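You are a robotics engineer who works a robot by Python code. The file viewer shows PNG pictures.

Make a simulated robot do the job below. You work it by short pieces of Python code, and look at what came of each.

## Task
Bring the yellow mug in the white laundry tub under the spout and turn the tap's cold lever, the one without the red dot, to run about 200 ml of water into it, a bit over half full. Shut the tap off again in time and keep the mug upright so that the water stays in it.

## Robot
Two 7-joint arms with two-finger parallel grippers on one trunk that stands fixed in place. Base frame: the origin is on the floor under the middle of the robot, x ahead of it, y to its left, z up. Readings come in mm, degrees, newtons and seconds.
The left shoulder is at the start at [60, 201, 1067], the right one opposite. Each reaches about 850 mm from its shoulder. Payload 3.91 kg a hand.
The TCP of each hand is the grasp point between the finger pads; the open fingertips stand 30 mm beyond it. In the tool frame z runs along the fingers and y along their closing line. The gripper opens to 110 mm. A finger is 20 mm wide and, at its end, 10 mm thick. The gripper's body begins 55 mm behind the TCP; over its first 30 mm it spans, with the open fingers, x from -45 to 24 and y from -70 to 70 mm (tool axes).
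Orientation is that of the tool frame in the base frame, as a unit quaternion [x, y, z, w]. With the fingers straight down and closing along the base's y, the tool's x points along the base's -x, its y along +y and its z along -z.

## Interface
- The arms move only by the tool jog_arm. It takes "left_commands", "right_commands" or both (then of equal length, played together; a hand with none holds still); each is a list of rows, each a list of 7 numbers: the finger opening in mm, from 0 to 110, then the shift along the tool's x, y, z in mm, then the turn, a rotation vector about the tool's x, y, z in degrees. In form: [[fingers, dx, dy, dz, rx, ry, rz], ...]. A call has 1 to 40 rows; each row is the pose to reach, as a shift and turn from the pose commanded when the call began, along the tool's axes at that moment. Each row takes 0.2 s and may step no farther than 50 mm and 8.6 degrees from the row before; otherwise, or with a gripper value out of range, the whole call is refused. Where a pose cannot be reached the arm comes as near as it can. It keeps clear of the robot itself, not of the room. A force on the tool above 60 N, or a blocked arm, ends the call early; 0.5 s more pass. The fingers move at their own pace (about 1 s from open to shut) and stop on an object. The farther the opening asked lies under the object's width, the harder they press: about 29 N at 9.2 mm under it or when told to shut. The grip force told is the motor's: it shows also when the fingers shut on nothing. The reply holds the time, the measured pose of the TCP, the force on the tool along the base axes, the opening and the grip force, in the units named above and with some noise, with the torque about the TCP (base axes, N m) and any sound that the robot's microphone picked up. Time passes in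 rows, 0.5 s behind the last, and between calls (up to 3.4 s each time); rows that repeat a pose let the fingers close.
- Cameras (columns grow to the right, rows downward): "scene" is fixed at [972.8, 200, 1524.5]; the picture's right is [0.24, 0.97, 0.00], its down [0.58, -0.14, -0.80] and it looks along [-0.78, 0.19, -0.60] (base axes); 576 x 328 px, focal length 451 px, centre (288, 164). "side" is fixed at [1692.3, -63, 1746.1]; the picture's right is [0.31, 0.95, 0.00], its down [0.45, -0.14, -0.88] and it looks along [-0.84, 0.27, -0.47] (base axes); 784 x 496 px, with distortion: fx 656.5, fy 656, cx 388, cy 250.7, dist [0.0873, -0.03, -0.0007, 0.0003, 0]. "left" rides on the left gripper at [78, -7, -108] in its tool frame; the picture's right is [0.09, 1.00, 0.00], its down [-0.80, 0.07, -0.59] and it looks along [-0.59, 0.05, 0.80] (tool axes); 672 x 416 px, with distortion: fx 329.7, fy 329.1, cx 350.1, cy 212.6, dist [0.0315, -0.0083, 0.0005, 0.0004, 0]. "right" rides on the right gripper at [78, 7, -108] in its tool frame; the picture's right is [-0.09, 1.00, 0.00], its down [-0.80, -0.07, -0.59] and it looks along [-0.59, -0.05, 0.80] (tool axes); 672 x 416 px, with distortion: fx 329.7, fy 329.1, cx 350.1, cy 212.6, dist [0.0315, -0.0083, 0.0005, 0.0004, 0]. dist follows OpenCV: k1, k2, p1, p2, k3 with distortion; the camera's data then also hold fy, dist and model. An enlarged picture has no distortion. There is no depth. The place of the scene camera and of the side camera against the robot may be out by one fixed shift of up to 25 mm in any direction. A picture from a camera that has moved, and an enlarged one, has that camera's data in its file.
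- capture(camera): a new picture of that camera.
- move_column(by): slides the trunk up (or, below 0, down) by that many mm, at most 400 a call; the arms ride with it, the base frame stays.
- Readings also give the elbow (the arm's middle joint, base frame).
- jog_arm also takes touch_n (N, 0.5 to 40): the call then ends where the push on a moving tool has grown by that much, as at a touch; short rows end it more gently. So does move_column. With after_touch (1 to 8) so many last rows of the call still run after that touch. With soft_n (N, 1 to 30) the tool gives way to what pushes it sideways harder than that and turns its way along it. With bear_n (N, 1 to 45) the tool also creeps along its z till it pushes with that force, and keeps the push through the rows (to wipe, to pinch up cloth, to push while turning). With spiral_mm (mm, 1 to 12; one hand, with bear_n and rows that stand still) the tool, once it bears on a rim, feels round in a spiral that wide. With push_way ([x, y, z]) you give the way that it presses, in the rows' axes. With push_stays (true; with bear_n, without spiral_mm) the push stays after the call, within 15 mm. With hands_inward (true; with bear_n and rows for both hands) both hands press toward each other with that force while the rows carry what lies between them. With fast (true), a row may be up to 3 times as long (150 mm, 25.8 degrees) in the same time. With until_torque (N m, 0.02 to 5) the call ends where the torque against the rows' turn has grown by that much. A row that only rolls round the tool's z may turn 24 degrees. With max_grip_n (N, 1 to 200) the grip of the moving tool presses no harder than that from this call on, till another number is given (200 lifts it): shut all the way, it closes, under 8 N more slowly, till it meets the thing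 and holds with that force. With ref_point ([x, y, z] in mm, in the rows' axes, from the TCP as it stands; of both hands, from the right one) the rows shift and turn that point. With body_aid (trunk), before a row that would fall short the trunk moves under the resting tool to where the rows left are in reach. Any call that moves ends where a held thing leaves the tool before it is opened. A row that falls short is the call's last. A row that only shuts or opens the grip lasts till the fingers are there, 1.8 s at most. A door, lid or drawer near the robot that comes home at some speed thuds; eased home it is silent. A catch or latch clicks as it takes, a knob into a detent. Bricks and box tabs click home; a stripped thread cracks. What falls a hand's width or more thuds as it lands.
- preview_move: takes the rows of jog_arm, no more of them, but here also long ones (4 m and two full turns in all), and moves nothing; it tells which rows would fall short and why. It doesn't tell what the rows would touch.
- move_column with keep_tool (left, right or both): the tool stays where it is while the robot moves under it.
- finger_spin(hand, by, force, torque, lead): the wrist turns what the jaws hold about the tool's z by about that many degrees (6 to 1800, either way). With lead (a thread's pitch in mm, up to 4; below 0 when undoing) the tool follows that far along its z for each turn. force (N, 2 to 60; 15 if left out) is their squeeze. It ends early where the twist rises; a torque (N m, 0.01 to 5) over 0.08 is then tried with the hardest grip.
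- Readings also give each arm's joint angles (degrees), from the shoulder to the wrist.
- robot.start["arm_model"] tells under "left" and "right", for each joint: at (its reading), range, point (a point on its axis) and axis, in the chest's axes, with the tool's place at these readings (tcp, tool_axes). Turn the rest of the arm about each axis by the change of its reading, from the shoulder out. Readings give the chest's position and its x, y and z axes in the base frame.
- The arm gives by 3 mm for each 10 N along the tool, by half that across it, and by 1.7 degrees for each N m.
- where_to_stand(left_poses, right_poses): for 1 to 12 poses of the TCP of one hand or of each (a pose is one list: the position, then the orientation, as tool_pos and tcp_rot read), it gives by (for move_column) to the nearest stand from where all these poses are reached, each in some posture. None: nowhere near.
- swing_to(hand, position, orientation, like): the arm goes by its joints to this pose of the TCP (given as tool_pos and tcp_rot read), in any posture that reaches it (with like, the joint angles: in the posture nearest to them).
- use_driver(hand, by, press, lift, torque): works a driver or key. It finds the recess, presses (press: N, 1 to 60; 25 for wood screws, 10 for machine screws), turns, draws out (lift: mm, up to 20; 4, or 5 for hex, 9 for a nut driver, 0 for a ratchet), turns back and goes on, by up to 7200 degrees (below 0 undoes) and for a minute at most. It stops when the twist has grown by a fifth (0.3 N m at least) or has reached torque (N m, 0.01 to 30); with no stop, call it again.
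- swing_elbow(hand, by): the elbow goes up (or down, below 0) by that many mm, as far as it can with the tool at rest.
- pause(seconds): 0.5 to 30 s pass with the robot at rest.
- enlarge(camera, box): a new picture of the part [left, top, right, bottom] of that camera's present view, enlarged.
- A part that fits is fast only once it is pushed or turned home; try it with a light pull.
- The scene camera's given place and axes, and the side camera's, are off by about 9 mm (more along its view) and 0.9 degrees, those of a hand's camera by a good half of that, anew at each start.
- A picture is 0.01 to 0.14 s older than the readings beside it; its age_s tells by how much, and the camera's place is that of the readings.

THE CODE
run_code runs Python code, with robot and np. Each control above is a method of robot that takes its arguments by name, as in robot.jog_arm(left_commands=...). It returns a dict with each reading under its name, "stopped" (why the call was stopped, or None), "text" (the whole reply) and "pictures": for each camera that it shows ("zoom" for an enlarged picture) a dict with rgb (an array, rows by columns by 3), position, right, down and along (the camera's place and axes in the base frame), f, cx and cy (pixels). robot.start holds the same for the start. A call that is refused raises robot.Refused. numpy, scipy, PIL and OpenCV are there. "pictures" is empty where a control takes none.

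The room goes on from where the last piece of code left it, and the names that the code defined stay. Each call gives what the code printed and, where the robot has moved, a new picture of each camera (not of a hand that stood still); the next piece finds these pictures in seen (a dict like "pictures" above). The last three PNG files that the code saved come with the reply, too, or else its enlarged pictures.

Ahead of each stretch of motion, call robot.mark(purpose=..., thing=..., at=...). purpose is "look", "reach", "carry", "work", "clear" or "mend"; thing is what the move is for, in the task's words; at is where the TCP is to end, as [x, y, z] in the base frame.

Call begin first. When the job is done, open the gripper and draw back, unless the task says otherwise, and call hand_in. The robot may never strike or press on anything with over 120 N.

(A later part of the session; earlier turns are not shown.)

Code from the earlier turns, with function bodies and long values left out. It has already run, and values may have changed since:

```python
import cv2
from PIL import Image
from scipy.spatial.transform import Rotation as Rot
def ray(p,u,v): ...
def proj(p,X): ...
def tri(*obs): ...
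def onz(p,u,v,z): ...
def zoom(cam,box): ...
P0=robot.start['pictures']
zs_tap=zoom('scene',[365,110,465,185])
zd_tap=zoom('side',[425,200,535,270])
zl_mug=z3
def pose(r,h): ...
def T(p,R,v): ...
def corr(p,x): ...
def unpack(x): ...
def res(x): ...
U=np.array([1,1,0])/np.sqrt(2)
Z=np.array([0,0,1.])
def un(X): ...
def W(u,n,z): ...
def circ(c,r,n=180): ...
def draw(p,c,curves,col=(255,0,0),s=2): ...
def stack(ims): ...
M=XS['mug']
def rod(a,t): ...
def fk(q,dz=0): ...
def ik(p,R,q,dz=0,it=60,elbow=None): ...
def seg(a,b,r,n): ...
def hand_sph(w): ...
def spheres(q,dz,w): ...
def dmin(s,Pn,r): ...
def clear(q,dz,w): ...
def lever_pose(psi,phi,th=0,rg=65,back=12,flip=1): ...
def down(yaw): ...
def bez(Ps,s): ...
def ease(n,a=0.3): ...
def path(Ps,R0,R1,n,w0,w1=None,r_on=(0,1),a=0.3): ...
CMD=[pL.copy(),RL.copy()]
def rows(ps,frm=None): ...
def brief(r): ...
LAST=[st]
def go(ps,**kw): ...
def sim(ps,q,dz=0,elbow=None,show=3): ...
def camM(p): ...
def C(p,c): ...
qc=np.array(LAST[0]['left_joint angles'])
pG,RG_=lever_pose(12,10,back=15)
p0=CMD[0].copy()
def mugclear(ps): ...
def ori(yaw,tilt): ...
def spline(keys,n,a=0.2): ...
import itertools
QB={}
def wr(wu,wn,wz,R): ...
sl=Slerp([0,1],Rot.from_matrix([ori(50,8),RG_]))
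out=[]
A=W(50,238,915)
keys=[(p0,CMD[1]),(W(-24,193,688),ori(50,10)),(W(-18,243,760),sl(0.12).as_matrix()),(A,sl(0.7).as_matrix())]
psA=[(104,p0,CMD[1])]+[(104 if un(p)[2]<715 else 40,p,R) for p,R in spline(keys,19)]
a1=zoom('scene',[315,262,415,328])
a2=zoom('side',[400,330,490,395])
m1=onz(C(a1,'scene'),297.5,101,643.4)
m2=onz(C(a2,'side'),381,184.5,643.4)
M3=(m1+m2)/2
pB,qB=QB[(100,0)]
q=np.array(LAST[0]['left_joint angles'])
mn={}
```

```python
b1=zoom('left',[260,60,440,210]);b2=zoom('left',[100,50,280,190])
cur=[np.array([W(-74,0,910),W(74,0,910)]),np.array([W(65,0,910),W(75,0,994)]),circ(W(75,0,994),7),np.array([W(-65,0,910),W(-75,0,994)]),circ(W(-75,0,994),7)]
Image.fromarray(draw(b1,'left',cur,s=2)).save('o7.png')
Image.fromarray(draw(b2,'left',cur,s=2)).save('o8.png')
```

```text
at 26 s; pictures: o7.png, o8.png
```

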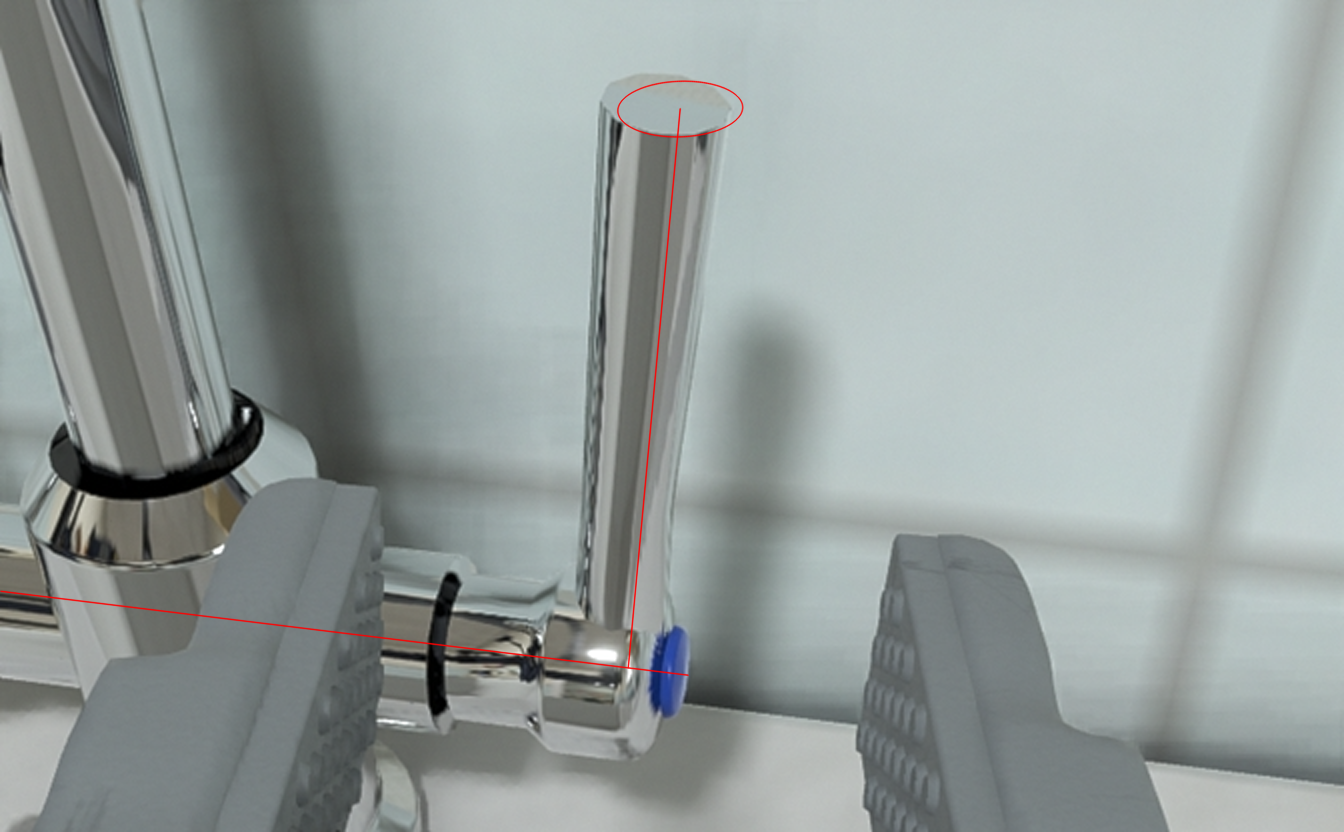

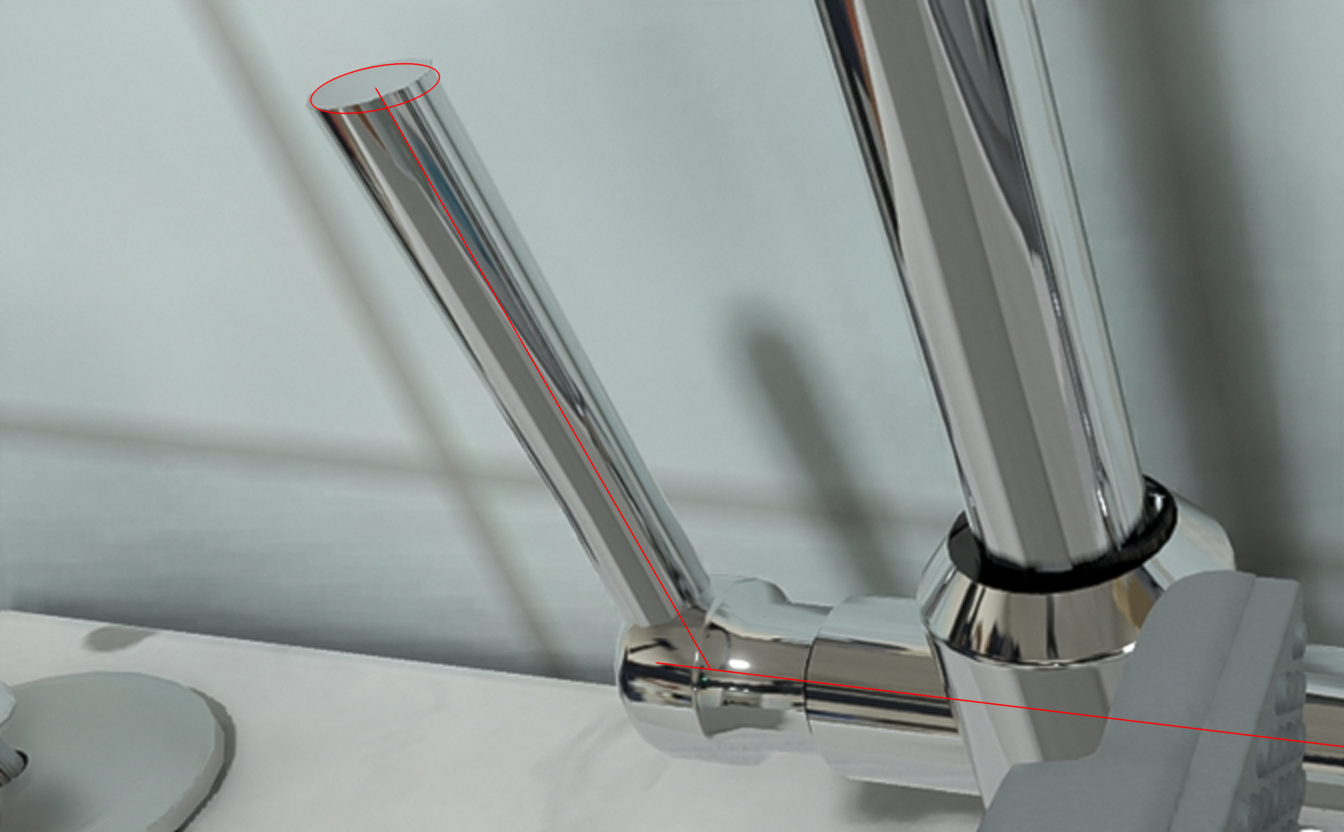

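```python
t3=tri((C(zs_tap,'scene'),424,98),(C(zd_tap,'side'),553,136),(C(b1,'left'),333,52));print(un(t3[0]),t3[1])
t4=tri((C(zs_tap,'scene'),388,234),(C(zd_tap,'side'),527,335),(C(b1,'left'),338,336));print(un(t4[0]),t4[1])
HUB=W(64,0,910);RODD=(9.7*U+84*Z);RODD/=np.linalg.norm(RODD)
LP=lambda th: lever_pose(12,10,th,rg=67,back=13)
pG,RG_=LP(0)
ps=path([CMD[0],pG],CMD[1],RG_,8,32)
qq=sim(ps,LAST[0]['left_joint angles'],show=0)
sim([(14,)+LP(t) for t in range(0,46,5)],qq,show=3)
r=go(ps+[(0,pG,RG_)])
```

```text
[ 74.48  -2.19 994.11] [0.7, 0.9, 1.6]
[ 73.5    0.73 910.9 ] [0.5, 0.6, 1.1]
{'neck': 33, 'neckf': 31, 'stream': 29, 'hot': 106, 'cold': 7, 'body': 41, 'wall': 94, 'wallf': 24, 'tub': 81}
0 [ 74.  13. 979.] [ 23.  83. -99.  52.   3.  70. -91.] 0.0 {'neck': 33, 'neckf': 40, 'tub': 81, 'stream': 29}
3 [ 74.  30. 973.] [  24.   92. -105.   49.   -2.   75.  -82.] 0.0 {'neck': 64, 'neckf': 40, 'tub': 60, 'stream': 38}
6 [ 74.  45. 963.] [  29.   99. -110.   43.   -7.   84.  -75.] 0.0 {'neck': 76, 'neckf': 44, 'tub': 38, 'stream': 31}
9 [ 74.  58. 950.] [  37.  104. -116.   32.  -13.   95.  -70.] 0.0 {'neck': 100, 'neckf': 51, 'tub': 16, 'stream': 22}
{'neck': 33, 'neckf': 39, 'stream': 22, 'hot': 113, 'cold': -4, 'body': 47, 'wall': 94, 'wallf': 25, 'tub': 16}
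t 29.1 stopped None pos [278.5 746.3 979.6] un [ 75.17  13.51 979.6 ] F [1.6, 5.0, 0.8] M [-0.01, 0.02, -0.05] w 12.3 gf 29.0
 q [22.2, 82.5, -98.4, 52.9, 1.6, 70.0, -91.1] elbow [367.9, 335.9, 1062.1] chest [2.5, 2.5, 1061.8] err [ 1.27 -0.12  0.78] [ 0.16  0.12 -0.05]
 > left joints allow a turn about the tool's z of: [90.0, -280.0]
at 29 s; pictures: scene, left, side
```

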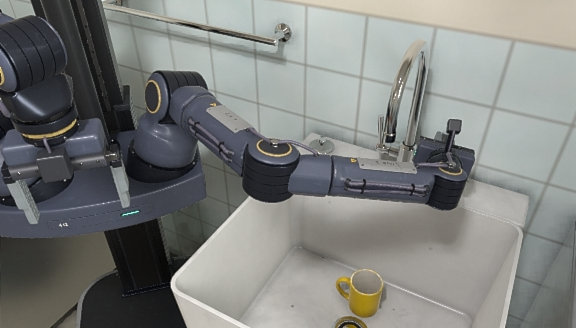

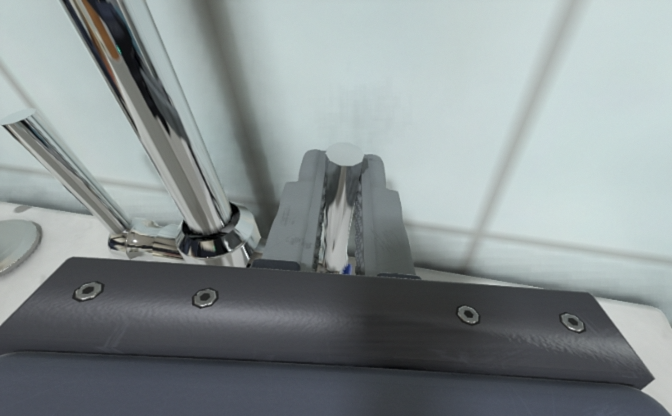

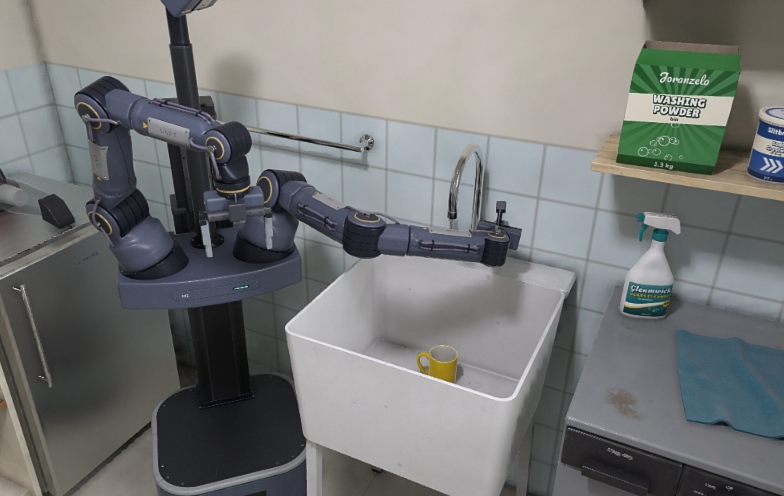

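```python
ZF,ZR,RF,RT=557.5,643.4,34.0,36.0
def rad(z): return RF+(RT-RF)*(z-ZF)/(ZR-ZF)
def vol(z): r=rad(z);return np.pi*(z-ZF)*(RF*RF+RF*r+r*r)/3000
zs=np.linspace(ZF,ZR,200)
def lev(v): return np.interp(v,vol(zs),zs)
print(vol(ZR),[round(lev(v),1) for v in(50,100,150,200,250)])
def farpts(cam,z,angs):
    d=M3-C(P0[cam],cam)['position'];a0=np.arctan2(d[1],d[0]);t=a0+np.radians(angs)
    return np.stack([M3[0]+rad(z)*np.cos(t),M3[1]+rad(z)*np.sin(t),z+0*t],1)
BOX={'scene':[334,262,398,298],'side':[416,336,472,372]}
def look(name='lv.png',extra=True):
    ims=[];out={}
    for cam in('scene','side'):
        rr=robot.enlarge(camera=cam,box=BOX[cam]);p=rr['pictures']['zoom'];out[cam]=p
        cur=[farpts(cam,lev(v),np.linspace(18,26 if v!=200 else 34,5)) for v in(0,50,100,150,200,250,vol(ZR))]
        im=draw(p,cam,cur,s=2);h,w=im.shape[:2];im=im[:,w//2-h*6//10:w//2+h*6//10]
        ims.append(cv2.resize(im,(720,600),interpolation=cv2.INTER_AREA))
    Image.fromarray(np.hstack(ims)).save(name)
    if extra:
        out['st']=zoom('side',[400,200,520,390]);Image.fromarray(out['st']['rgb']).save('st_'+name)
    return out
base=look('lv0.png')
lv_ref=zoom('left',[290,125,400,205])
cur=[circ([M[0],M[1],ZF],RF),circ(M,RT),circ(M,39.7)]
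Image.fromarray(draw(zl_mug,'left',cur,s=2)).save('o9.png')
```

```text
330.6718952252677 [np.float64(571.1), np.float64(584.5), np.float64(597.7), np.float64(610.6), np.float64(623.3)]
at 29 s; pictures: lv0.png, st_lv0.png, o9.png
```

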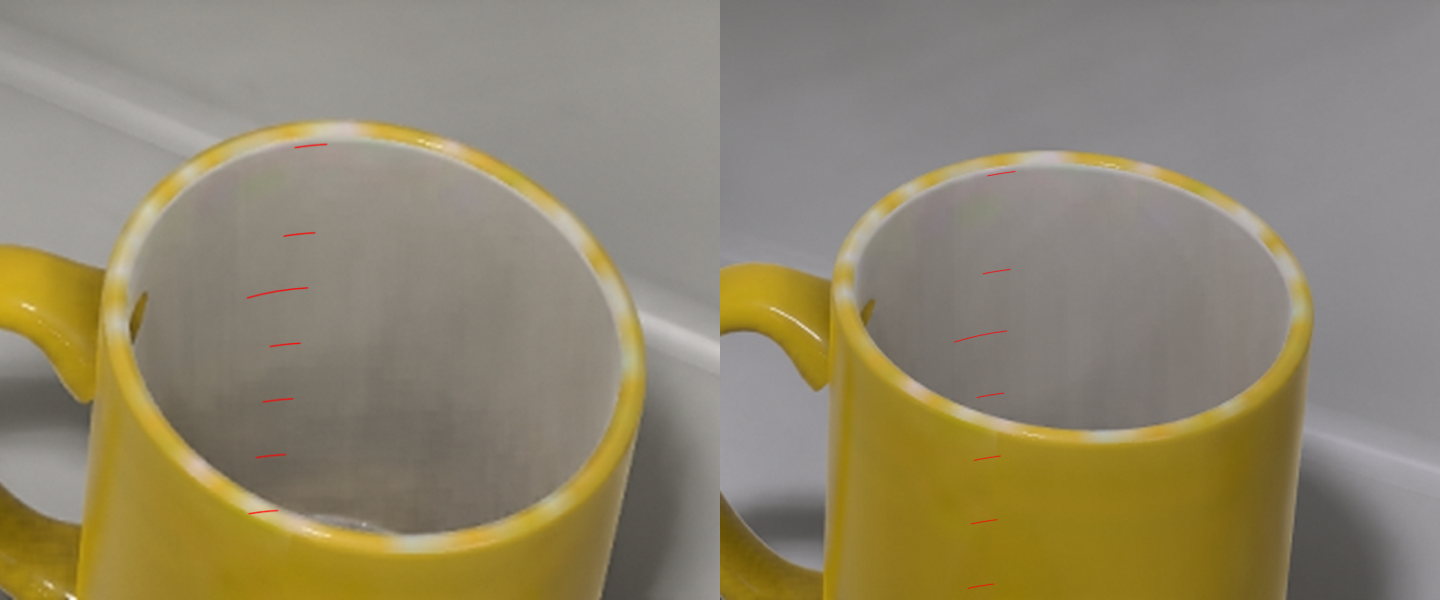

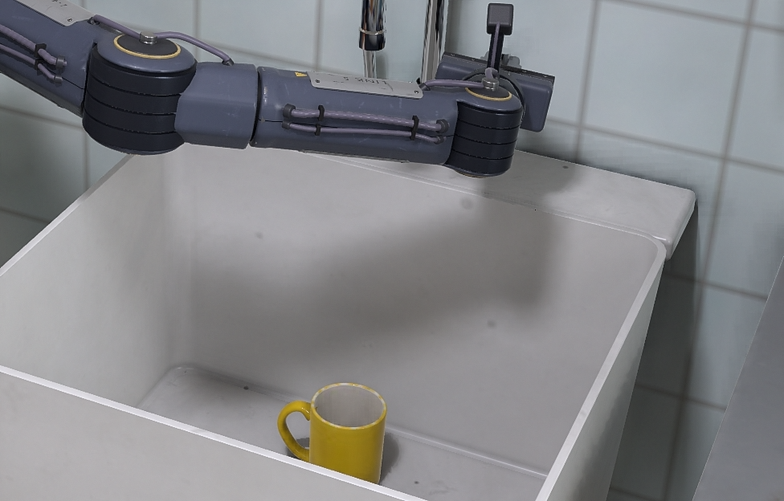

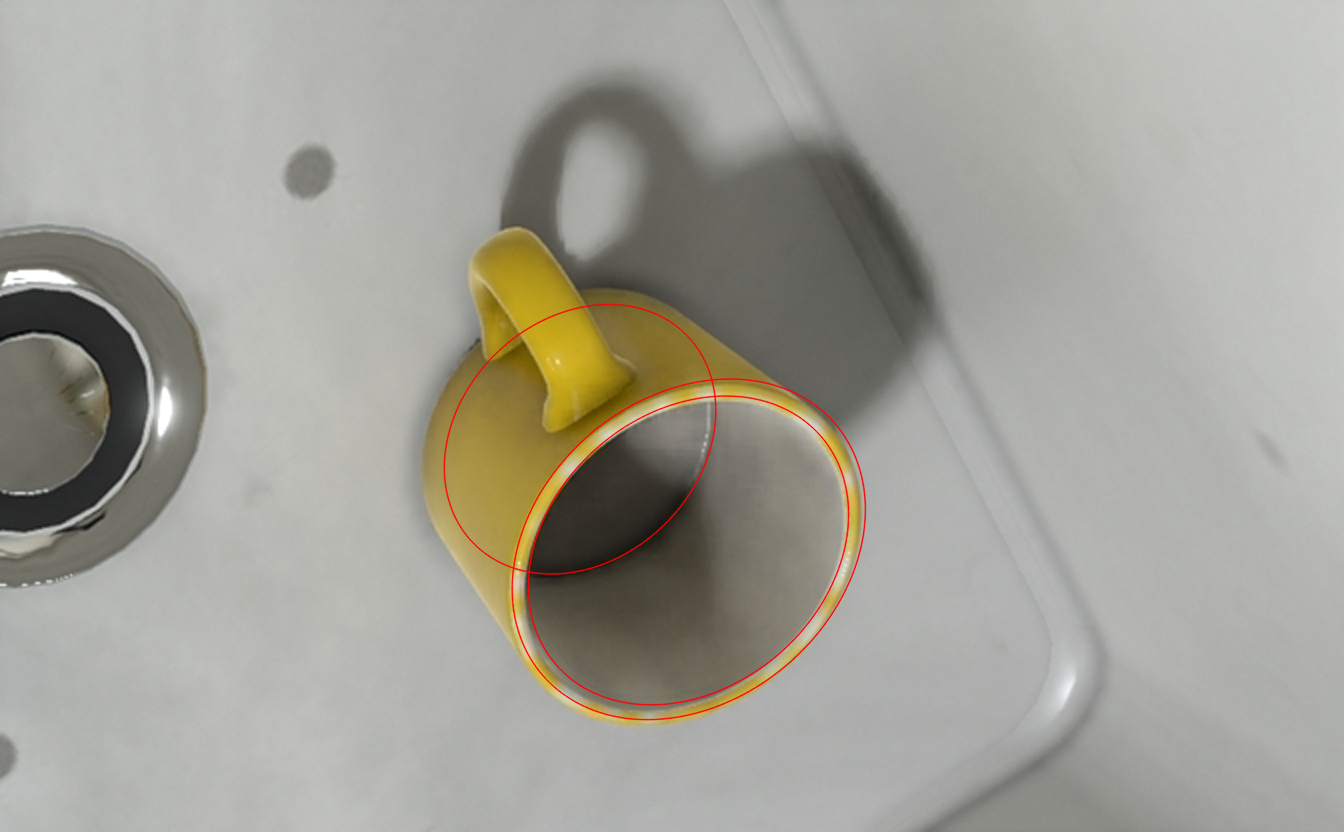

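```python
TH=[0.]
def lever(to,n,**kw):
    ps=[(0,)+LP(TH[0]+(to-TH[0])*k) for k in ease(n)]
    r=go(ps,**kw);TH[0]=to;return r
robot.mark(purpose='work',thing="tap's cold lever, open",at=LP(13)[0].tolist())
r=lever(13,4,touch_n=28)
o1=look('lv1.png')
```

```text
t 30.4 stopped None pos [288.4 737.1 973.4] un [ 75.66  27.01 973.4 ] F [1.6, 7.9, 1.2] M [-0.08, -0.04, 0.07] w 12.3 gf 29.3
 q [23.3, 89.9, -102.8, 50.9, -3.0, 73.7, -83.5] elbow [370.6, 324.8, 1017.1] chest [2.4, 2.7, 1061.9] err [ 0.45  1.4  -0.83] [-0.18 -0.11 -0.3 ]
 > left joints allow a turn about the tool's z of: [100.0, -270.0]
at 31 s; pictures: scene, left, side, lv1.png, st_lv1.png
```

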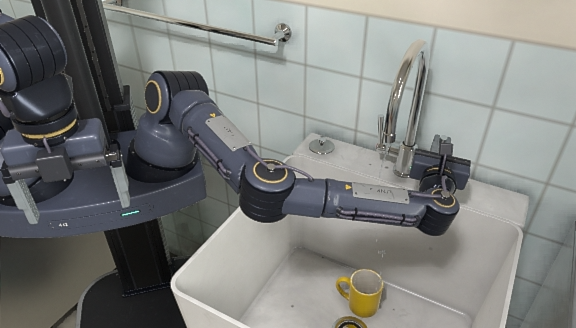

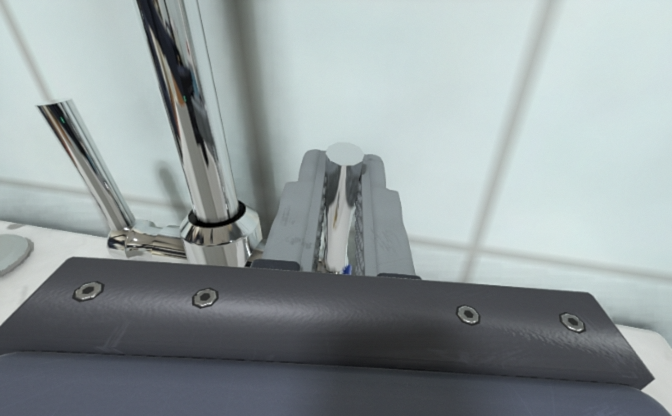

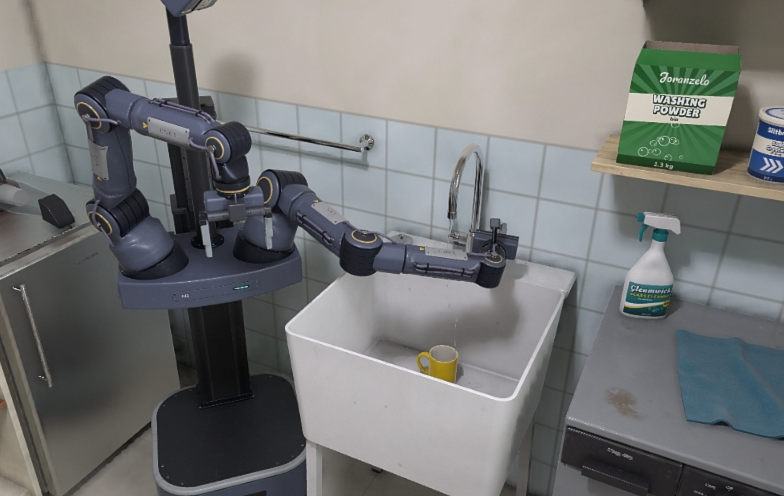

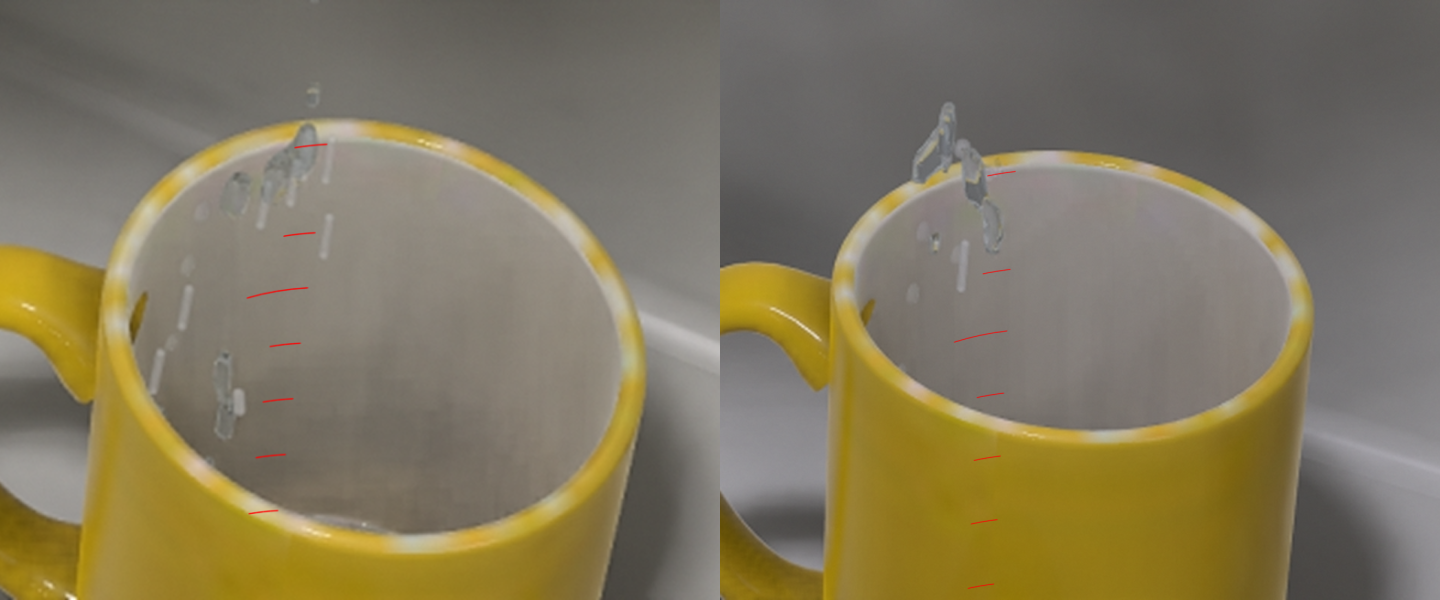

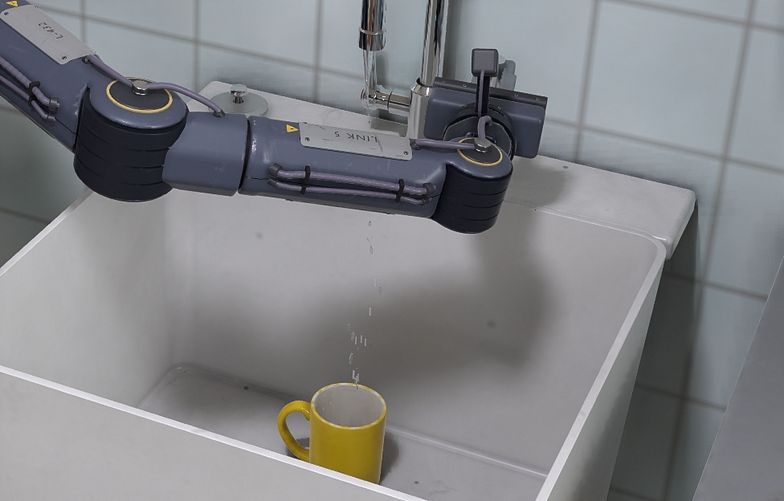

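```python
o2=look('lv2.png')
zz=zoom('scene',[310,225,430,328]);Image.fromarray(cv2.resize(zz['rgb'],None,fx=2,fy=2,interpolation=cv2.INTER_CUBIC)).save('w.png')
```

```text
at 36 s; pictures: lv2.png, st_lv2.png, w.png
```

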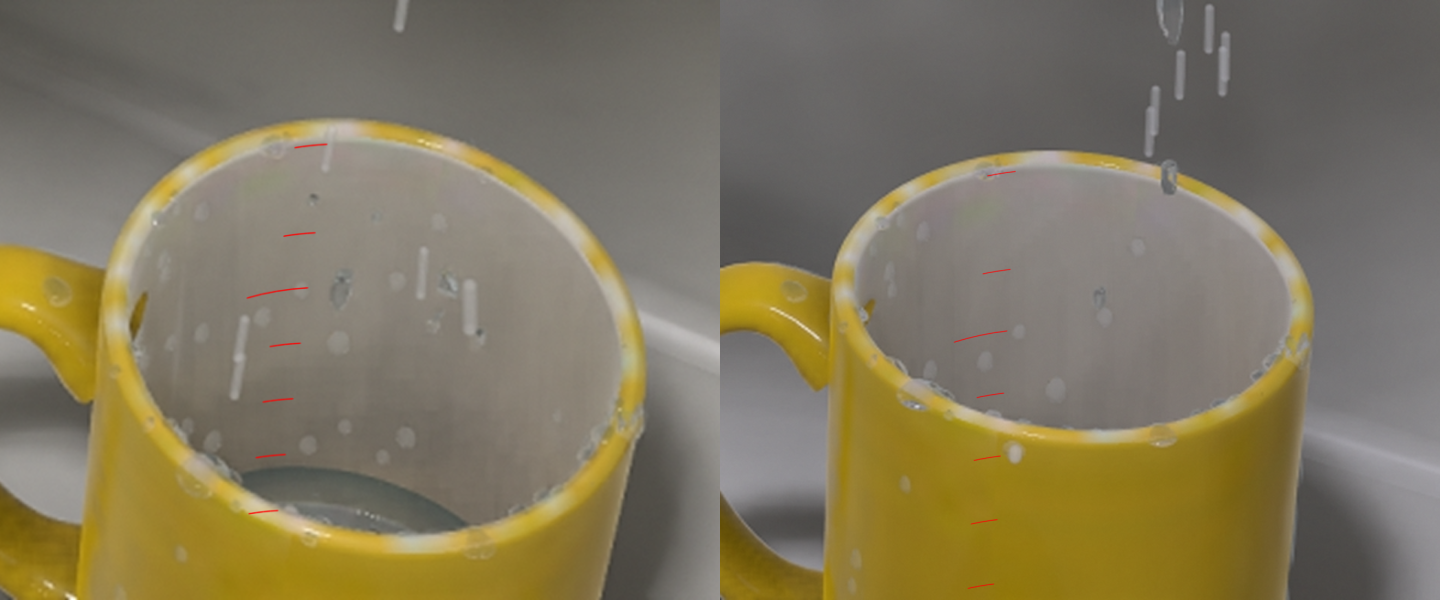

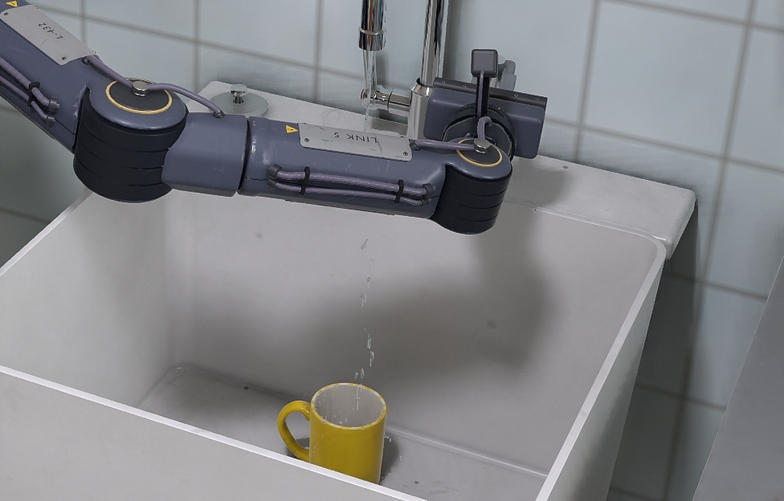

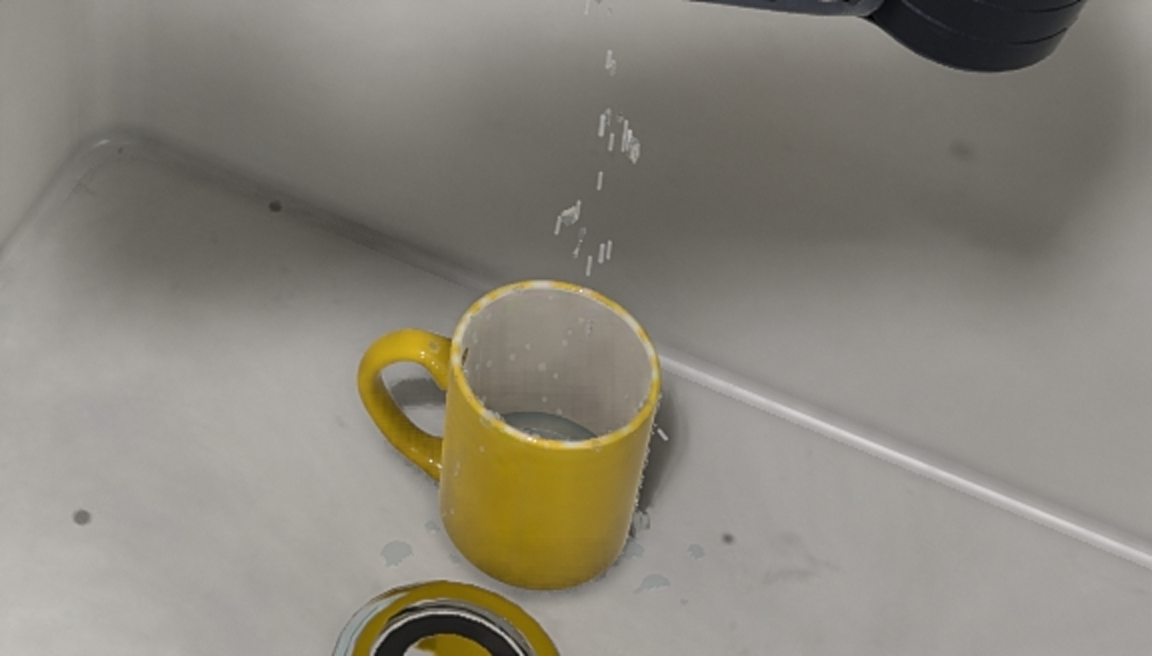

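```python
from scipy.ndimage import map_coordinates, gaussian_filter1d
ZS=np.arange(562,638,0.5)
def level(p,cam='scene'):
    q=C(p,cam);ang=np.linspace(-25,25,21)
    uv=proj(q,np.vstack([farpts(cam,z,ang) for z in ZS]))
    im=p['rgb'].astype(float)
    Rr_=np.median(map_coordinates(im[...,0],[uv[:,1],uv[:,0]],order=1).reshape(len(ZS),-1),1)
    g=gaussian_filter1d(np.log(Rr_+1),1.5,order=1)
    if cam=='side': g[ZS<598]=0
    i=int(np.argmax(g));return ZS[i],vol(ZS[i]),g[i]
print(level(o2['scene']))
log=[]
for i in range(22):
    rr=robot.enlarge(camera='scene',box=BOX['scene']);z,v,g=level(rr['pictures']['zoom']);log.append(v)
    print(i,rr.get('time'),z,round(v),round(g,3))
    if len(log)>=3 and np.median(log[-3:])>=130: break
o3=look('lv3.png',extra=False)
```

```text
(np.float64(568.5), np.float64(40.25016772039713), np.float64(0.08284142223405068))
0 None 578.5 77 0.07
1 None 578.5 77 0.077
2 None 576.5 70 0.069
3 None 579.5 81 0.073
4 None 579.0 79 0.085
5 None 577.5 74 0.08
6 None 579.5 81 0.078
7 None 581.0 87 0.082
8 None 579.0 79 0.08
9 None 579.5 81 0.076
10 None 582.0 90 0.076
11 None 579.5 81 0.079
12 None 581.0 87 0.077
13 None 581.0 87 0.081
14 None 581.5 89 0.083
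15 None 580.5 85 0.087
16 None 582.5 92 0.076
17 None 582.5 92 0.079
18 None 581.0 87 0.075
19 None 583.5 96 0.092
20 None 582.0 90 0.089
21 None 583.0 94 0.082
at 42 s; pictures: lv3.png
```

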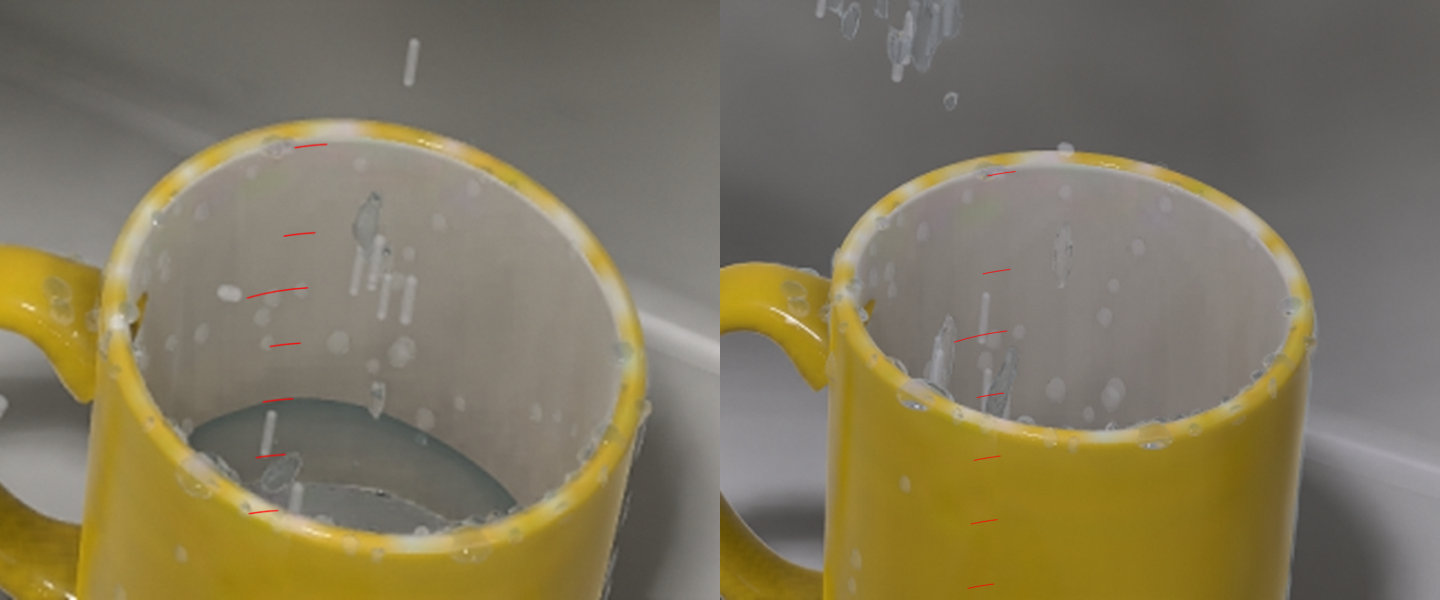

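```python
log=[]
try:
    r=robot.pause(seconds=5);print(r['time'])
    for i in range(48):
        z,v,g=level(zoom('scene',BOX['scene']));log.append(v)
        if len(log)>=5 and np.mean(np.sort(log[-5:])[1:4])>=191: break
finally:
    robot.mark(purpose='work',thing="tap's cold lever, shut",at=LP(0)[0].tolist())
    r=lever(-2,4,touch_n=28)
print(np.round(log))
o4=look('lv4.png')
```

```text
50.6
t 55.4 stopped None pos [279.6 748.5 979.3] un [ 77.5   12.73 979.3 ] F [4.3, -0.5, 0.1] M [0.19, -0.04, -0.07] w 12.3 gf 29.0
 q [22.2, 82.1, -98.4, 53.1, 3.6, 69.5, -92.4] elbow [369.5, 337.3, 1067.3] chest [3.1, 0.9, 1066.1] err [4.08 0.38 0.09] [ 0.31  0.12 -0.2 ]
 > left joints allow a turn about the tool's z of: [90.0, -280.0]
[167. 165. 167. 174. 169. 172. 176. 169. 174. 180. 170. 182. 180. 172.
 188. 170. 188. 176. 180. 196. 172. 194. 186. 178. 202. 174. 202. 186.
 188.]
at 56 s; pictures: scene, left, side, lv4.png, st_lv4.png
```

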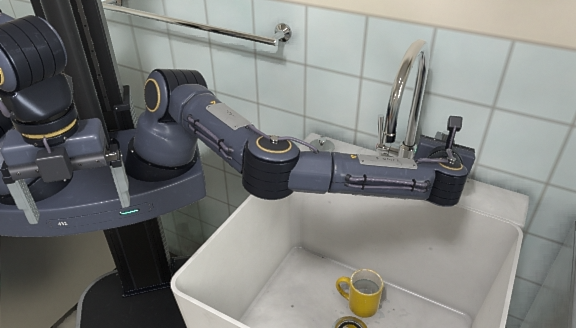

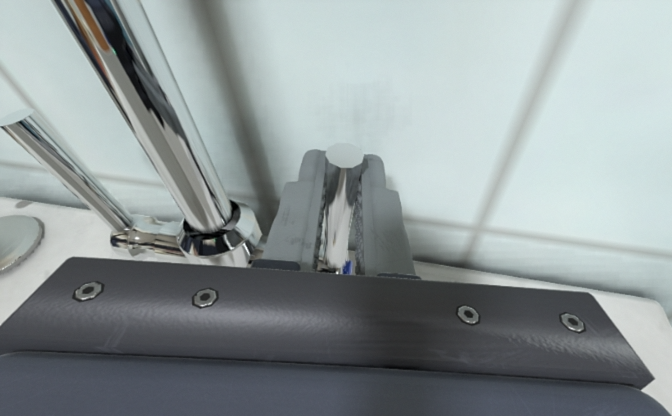

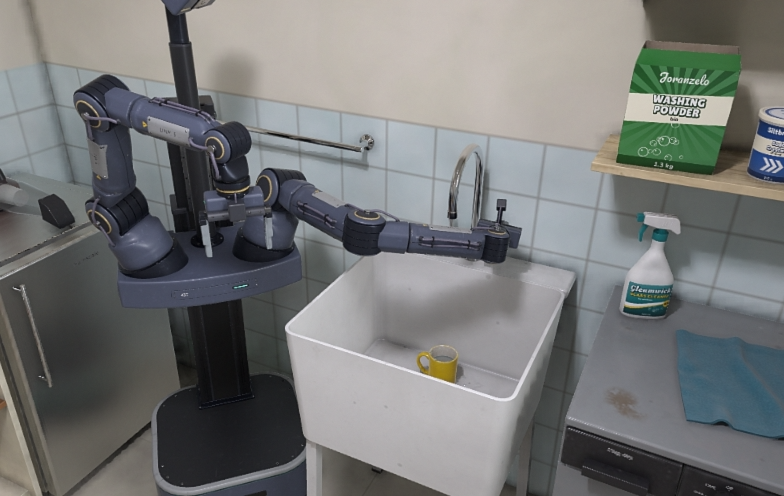

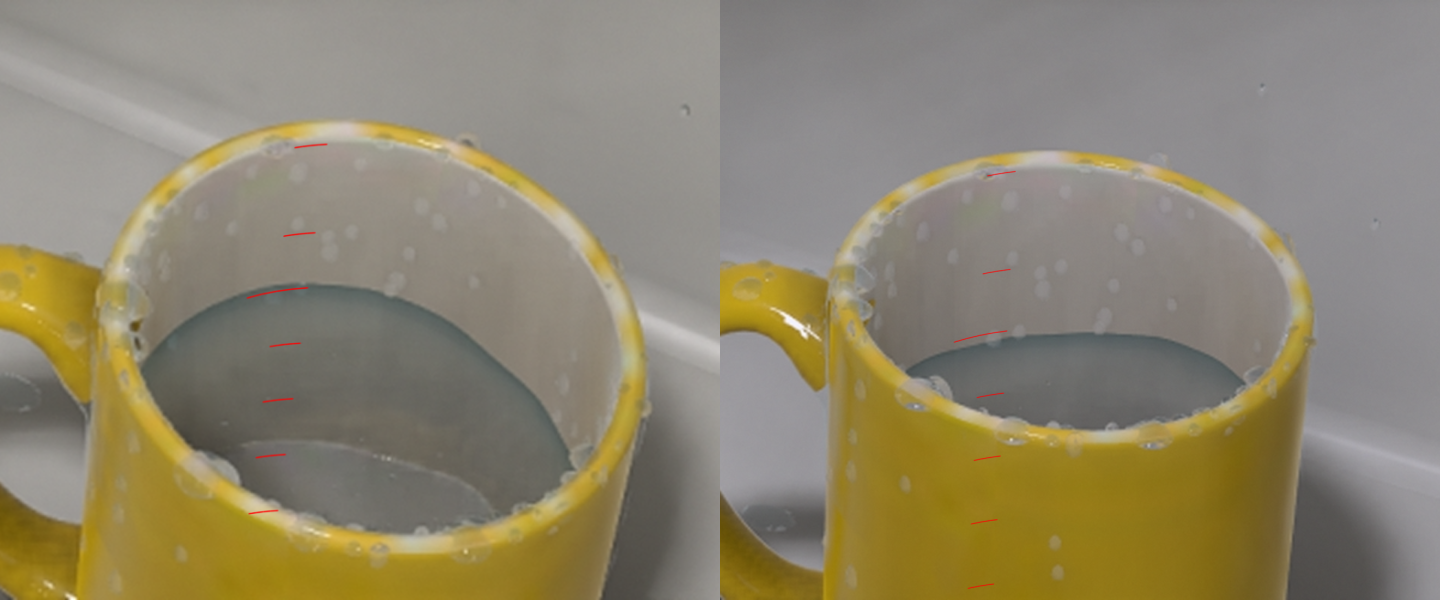

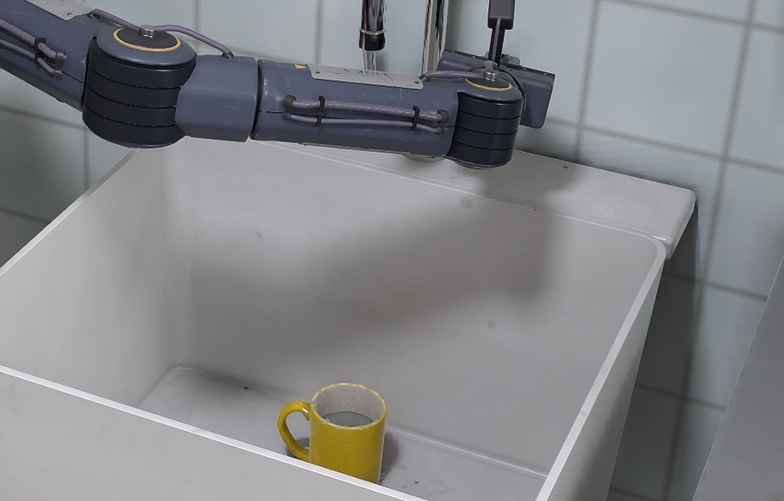

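```python
print([round(level(zoom('scene',BOX['scene']))[1]) for i in range(8)],[round(level(zoom('side',BOX['side']),'side')[1]) for i in range(8)])
lv_now=zoom('left',[290,125,400,205])
cur=[circ(W(74.5,0,994),7)]
Image.fromarray(np.hstack([draw(lv_ref,'left',cur,s=1),draw(lv_now,'left',cur,s=1)])).save('cmp.png')
zz=zoom('scene',[310,235,430,328]);Image.fromarray(cv2.resize(zz['rgb'],None,fx=2,fy=2,interpolation=cv2.INTER_CUBIC)).save('w2.png')
```

```text
[202, 202, 202, 202, 202, 202, 202, 202] [200, 200, 200, 200, 200, 200, 200, 200]
at 58 s; pictures: cmp.png, w2.png
```

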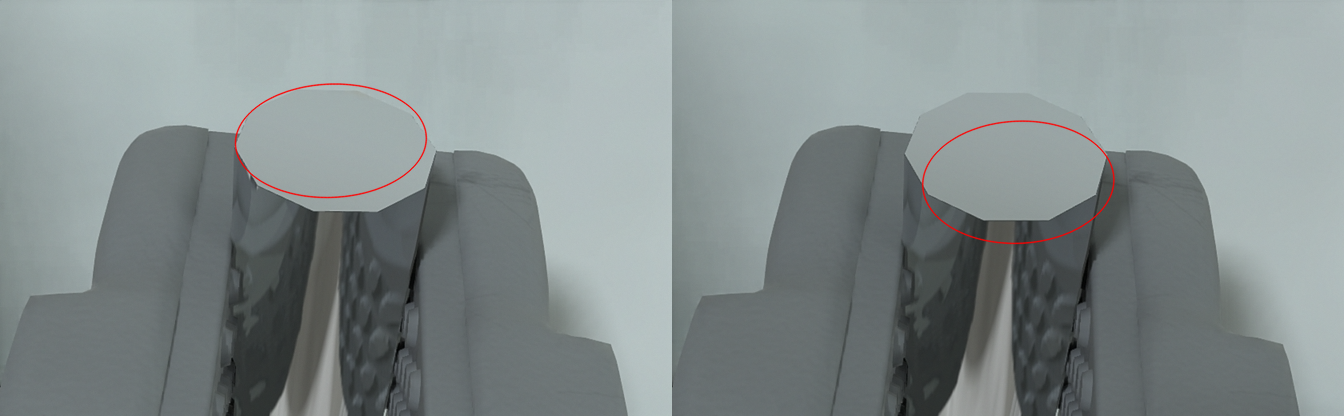

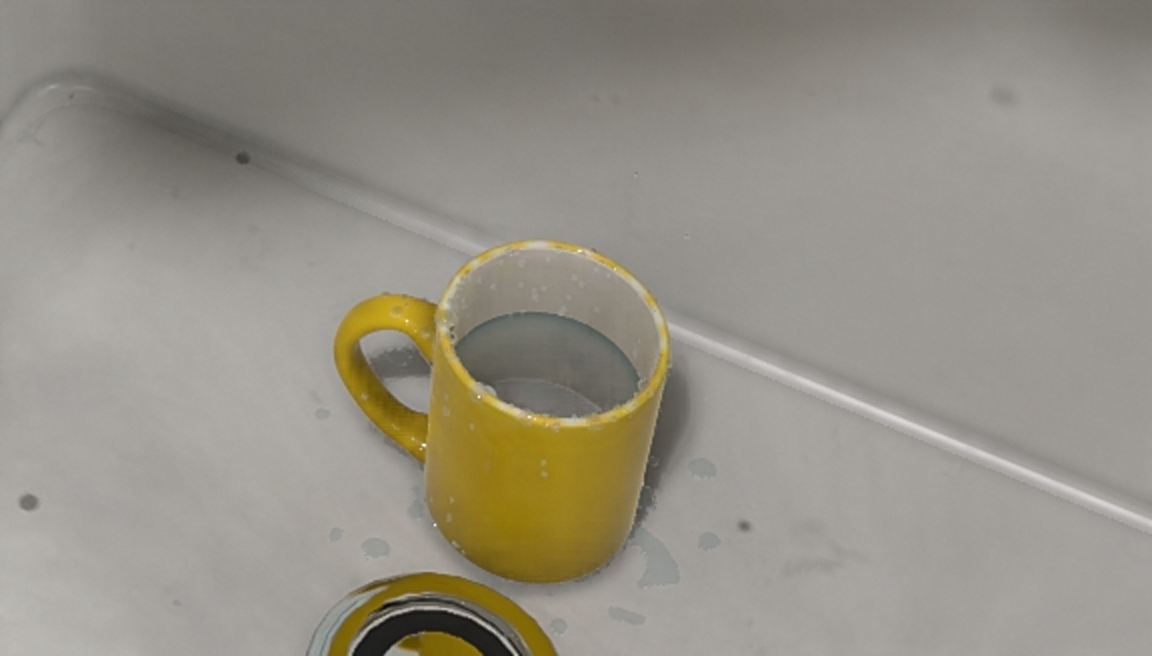

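```python
zn=zoom('scene',[365,110,465,185])
f=lambda p:cv2.resize(p['rgb'][70:140,385:465],None,fx=8,fy=8,interpolation=cv2.INTER_CUBIC)
Image.fromarray(np.hstack([f(zs_tap),f(zn)])).save('cmp2.png')
q=C(zs_tap,'scene');print((proj(q,W(74.5,1.47,994))-proj(q,W(74.5,0,994)))*8,'px per degree')
```

```text
[[-5.81 11.25]] px per degree
at 58 s; pictures: cmp2.png
```

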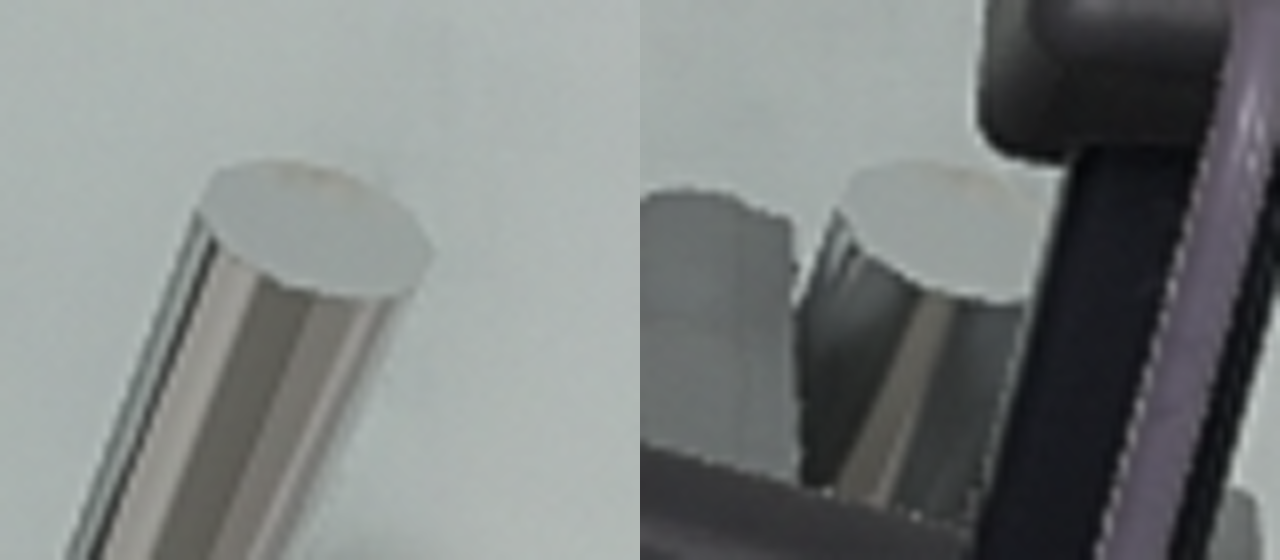

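```python
pE=CMD[0]-CMD[1][:,2]*140
ps=[(44,CMD[0].copy(),CMD[1].copy())]+path([CMD[0],pE],CMD[1],CMD[1],8,44)
sim(ps,LAST[0]['left_joint angles'],show=4)
robot.mark(purpose='clear',thing="tap's cold lever",at=pE.tolist())
r=go(ps)
print([round(level(zoom('scene',BOX['scene']))[1]) for i in range(2)])
o5=look('lv5.png')
b3=zoom('left',[130,50,440,230]);Image.fromarray(b3['rgb']).save('end.png')
```

```text
0 [ 74.  10. 979.] [ 23.  82. -98.  53.   4.  70. -93.] 0.0 {'neck': 27, 'neckf': 25, 'tub': 84, 'stream': 26}
4 [ 89.  77. 994.] [ 19.  82. -99.  47.   3.  79. -92.] 0.0 {'neck': 40, 'neckf': 63, 'tub': 115, 'stream': 30}
8 [ 103.  144. 1008.] [ 17.  82. -99.  37.   3.  91. -92.] 0.0 {'neck': 48, 'neckf': 72, 'tub': 138, 'stream': 44}
{'neck': 27, 'neckf': 25, 'stream': 26, 'hot': 101, 'cold': 13, 'body': 38, 'wall': 91, 'wallf': 20, 'tub': 84}
t 60.8 stopped None pos [ 390.7  673.6 1008.4] un [ 103.1   144.25 1008.4 ] F [0.1, 0.0, -0.1] M [-0.03, 0.01, 0.01] w 43.8 gf 0.0
 q [16.1, 82.1, -99.1, 38.6, 2.9, 89.9, -92.0] elbow [382.1, 303.1, 1077.4] chest [2.8, 0.7, 1066.2] err [ 0.2  -0.09  0.19] [-0.02 -0.14 -0.31]
 > left joints allow a turn about the tool's z of: [90.0, -270.0]
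[194, 194]
at 61 s; pictures: scene, left, side, lv5.png, st_lv5.png, end.png
```

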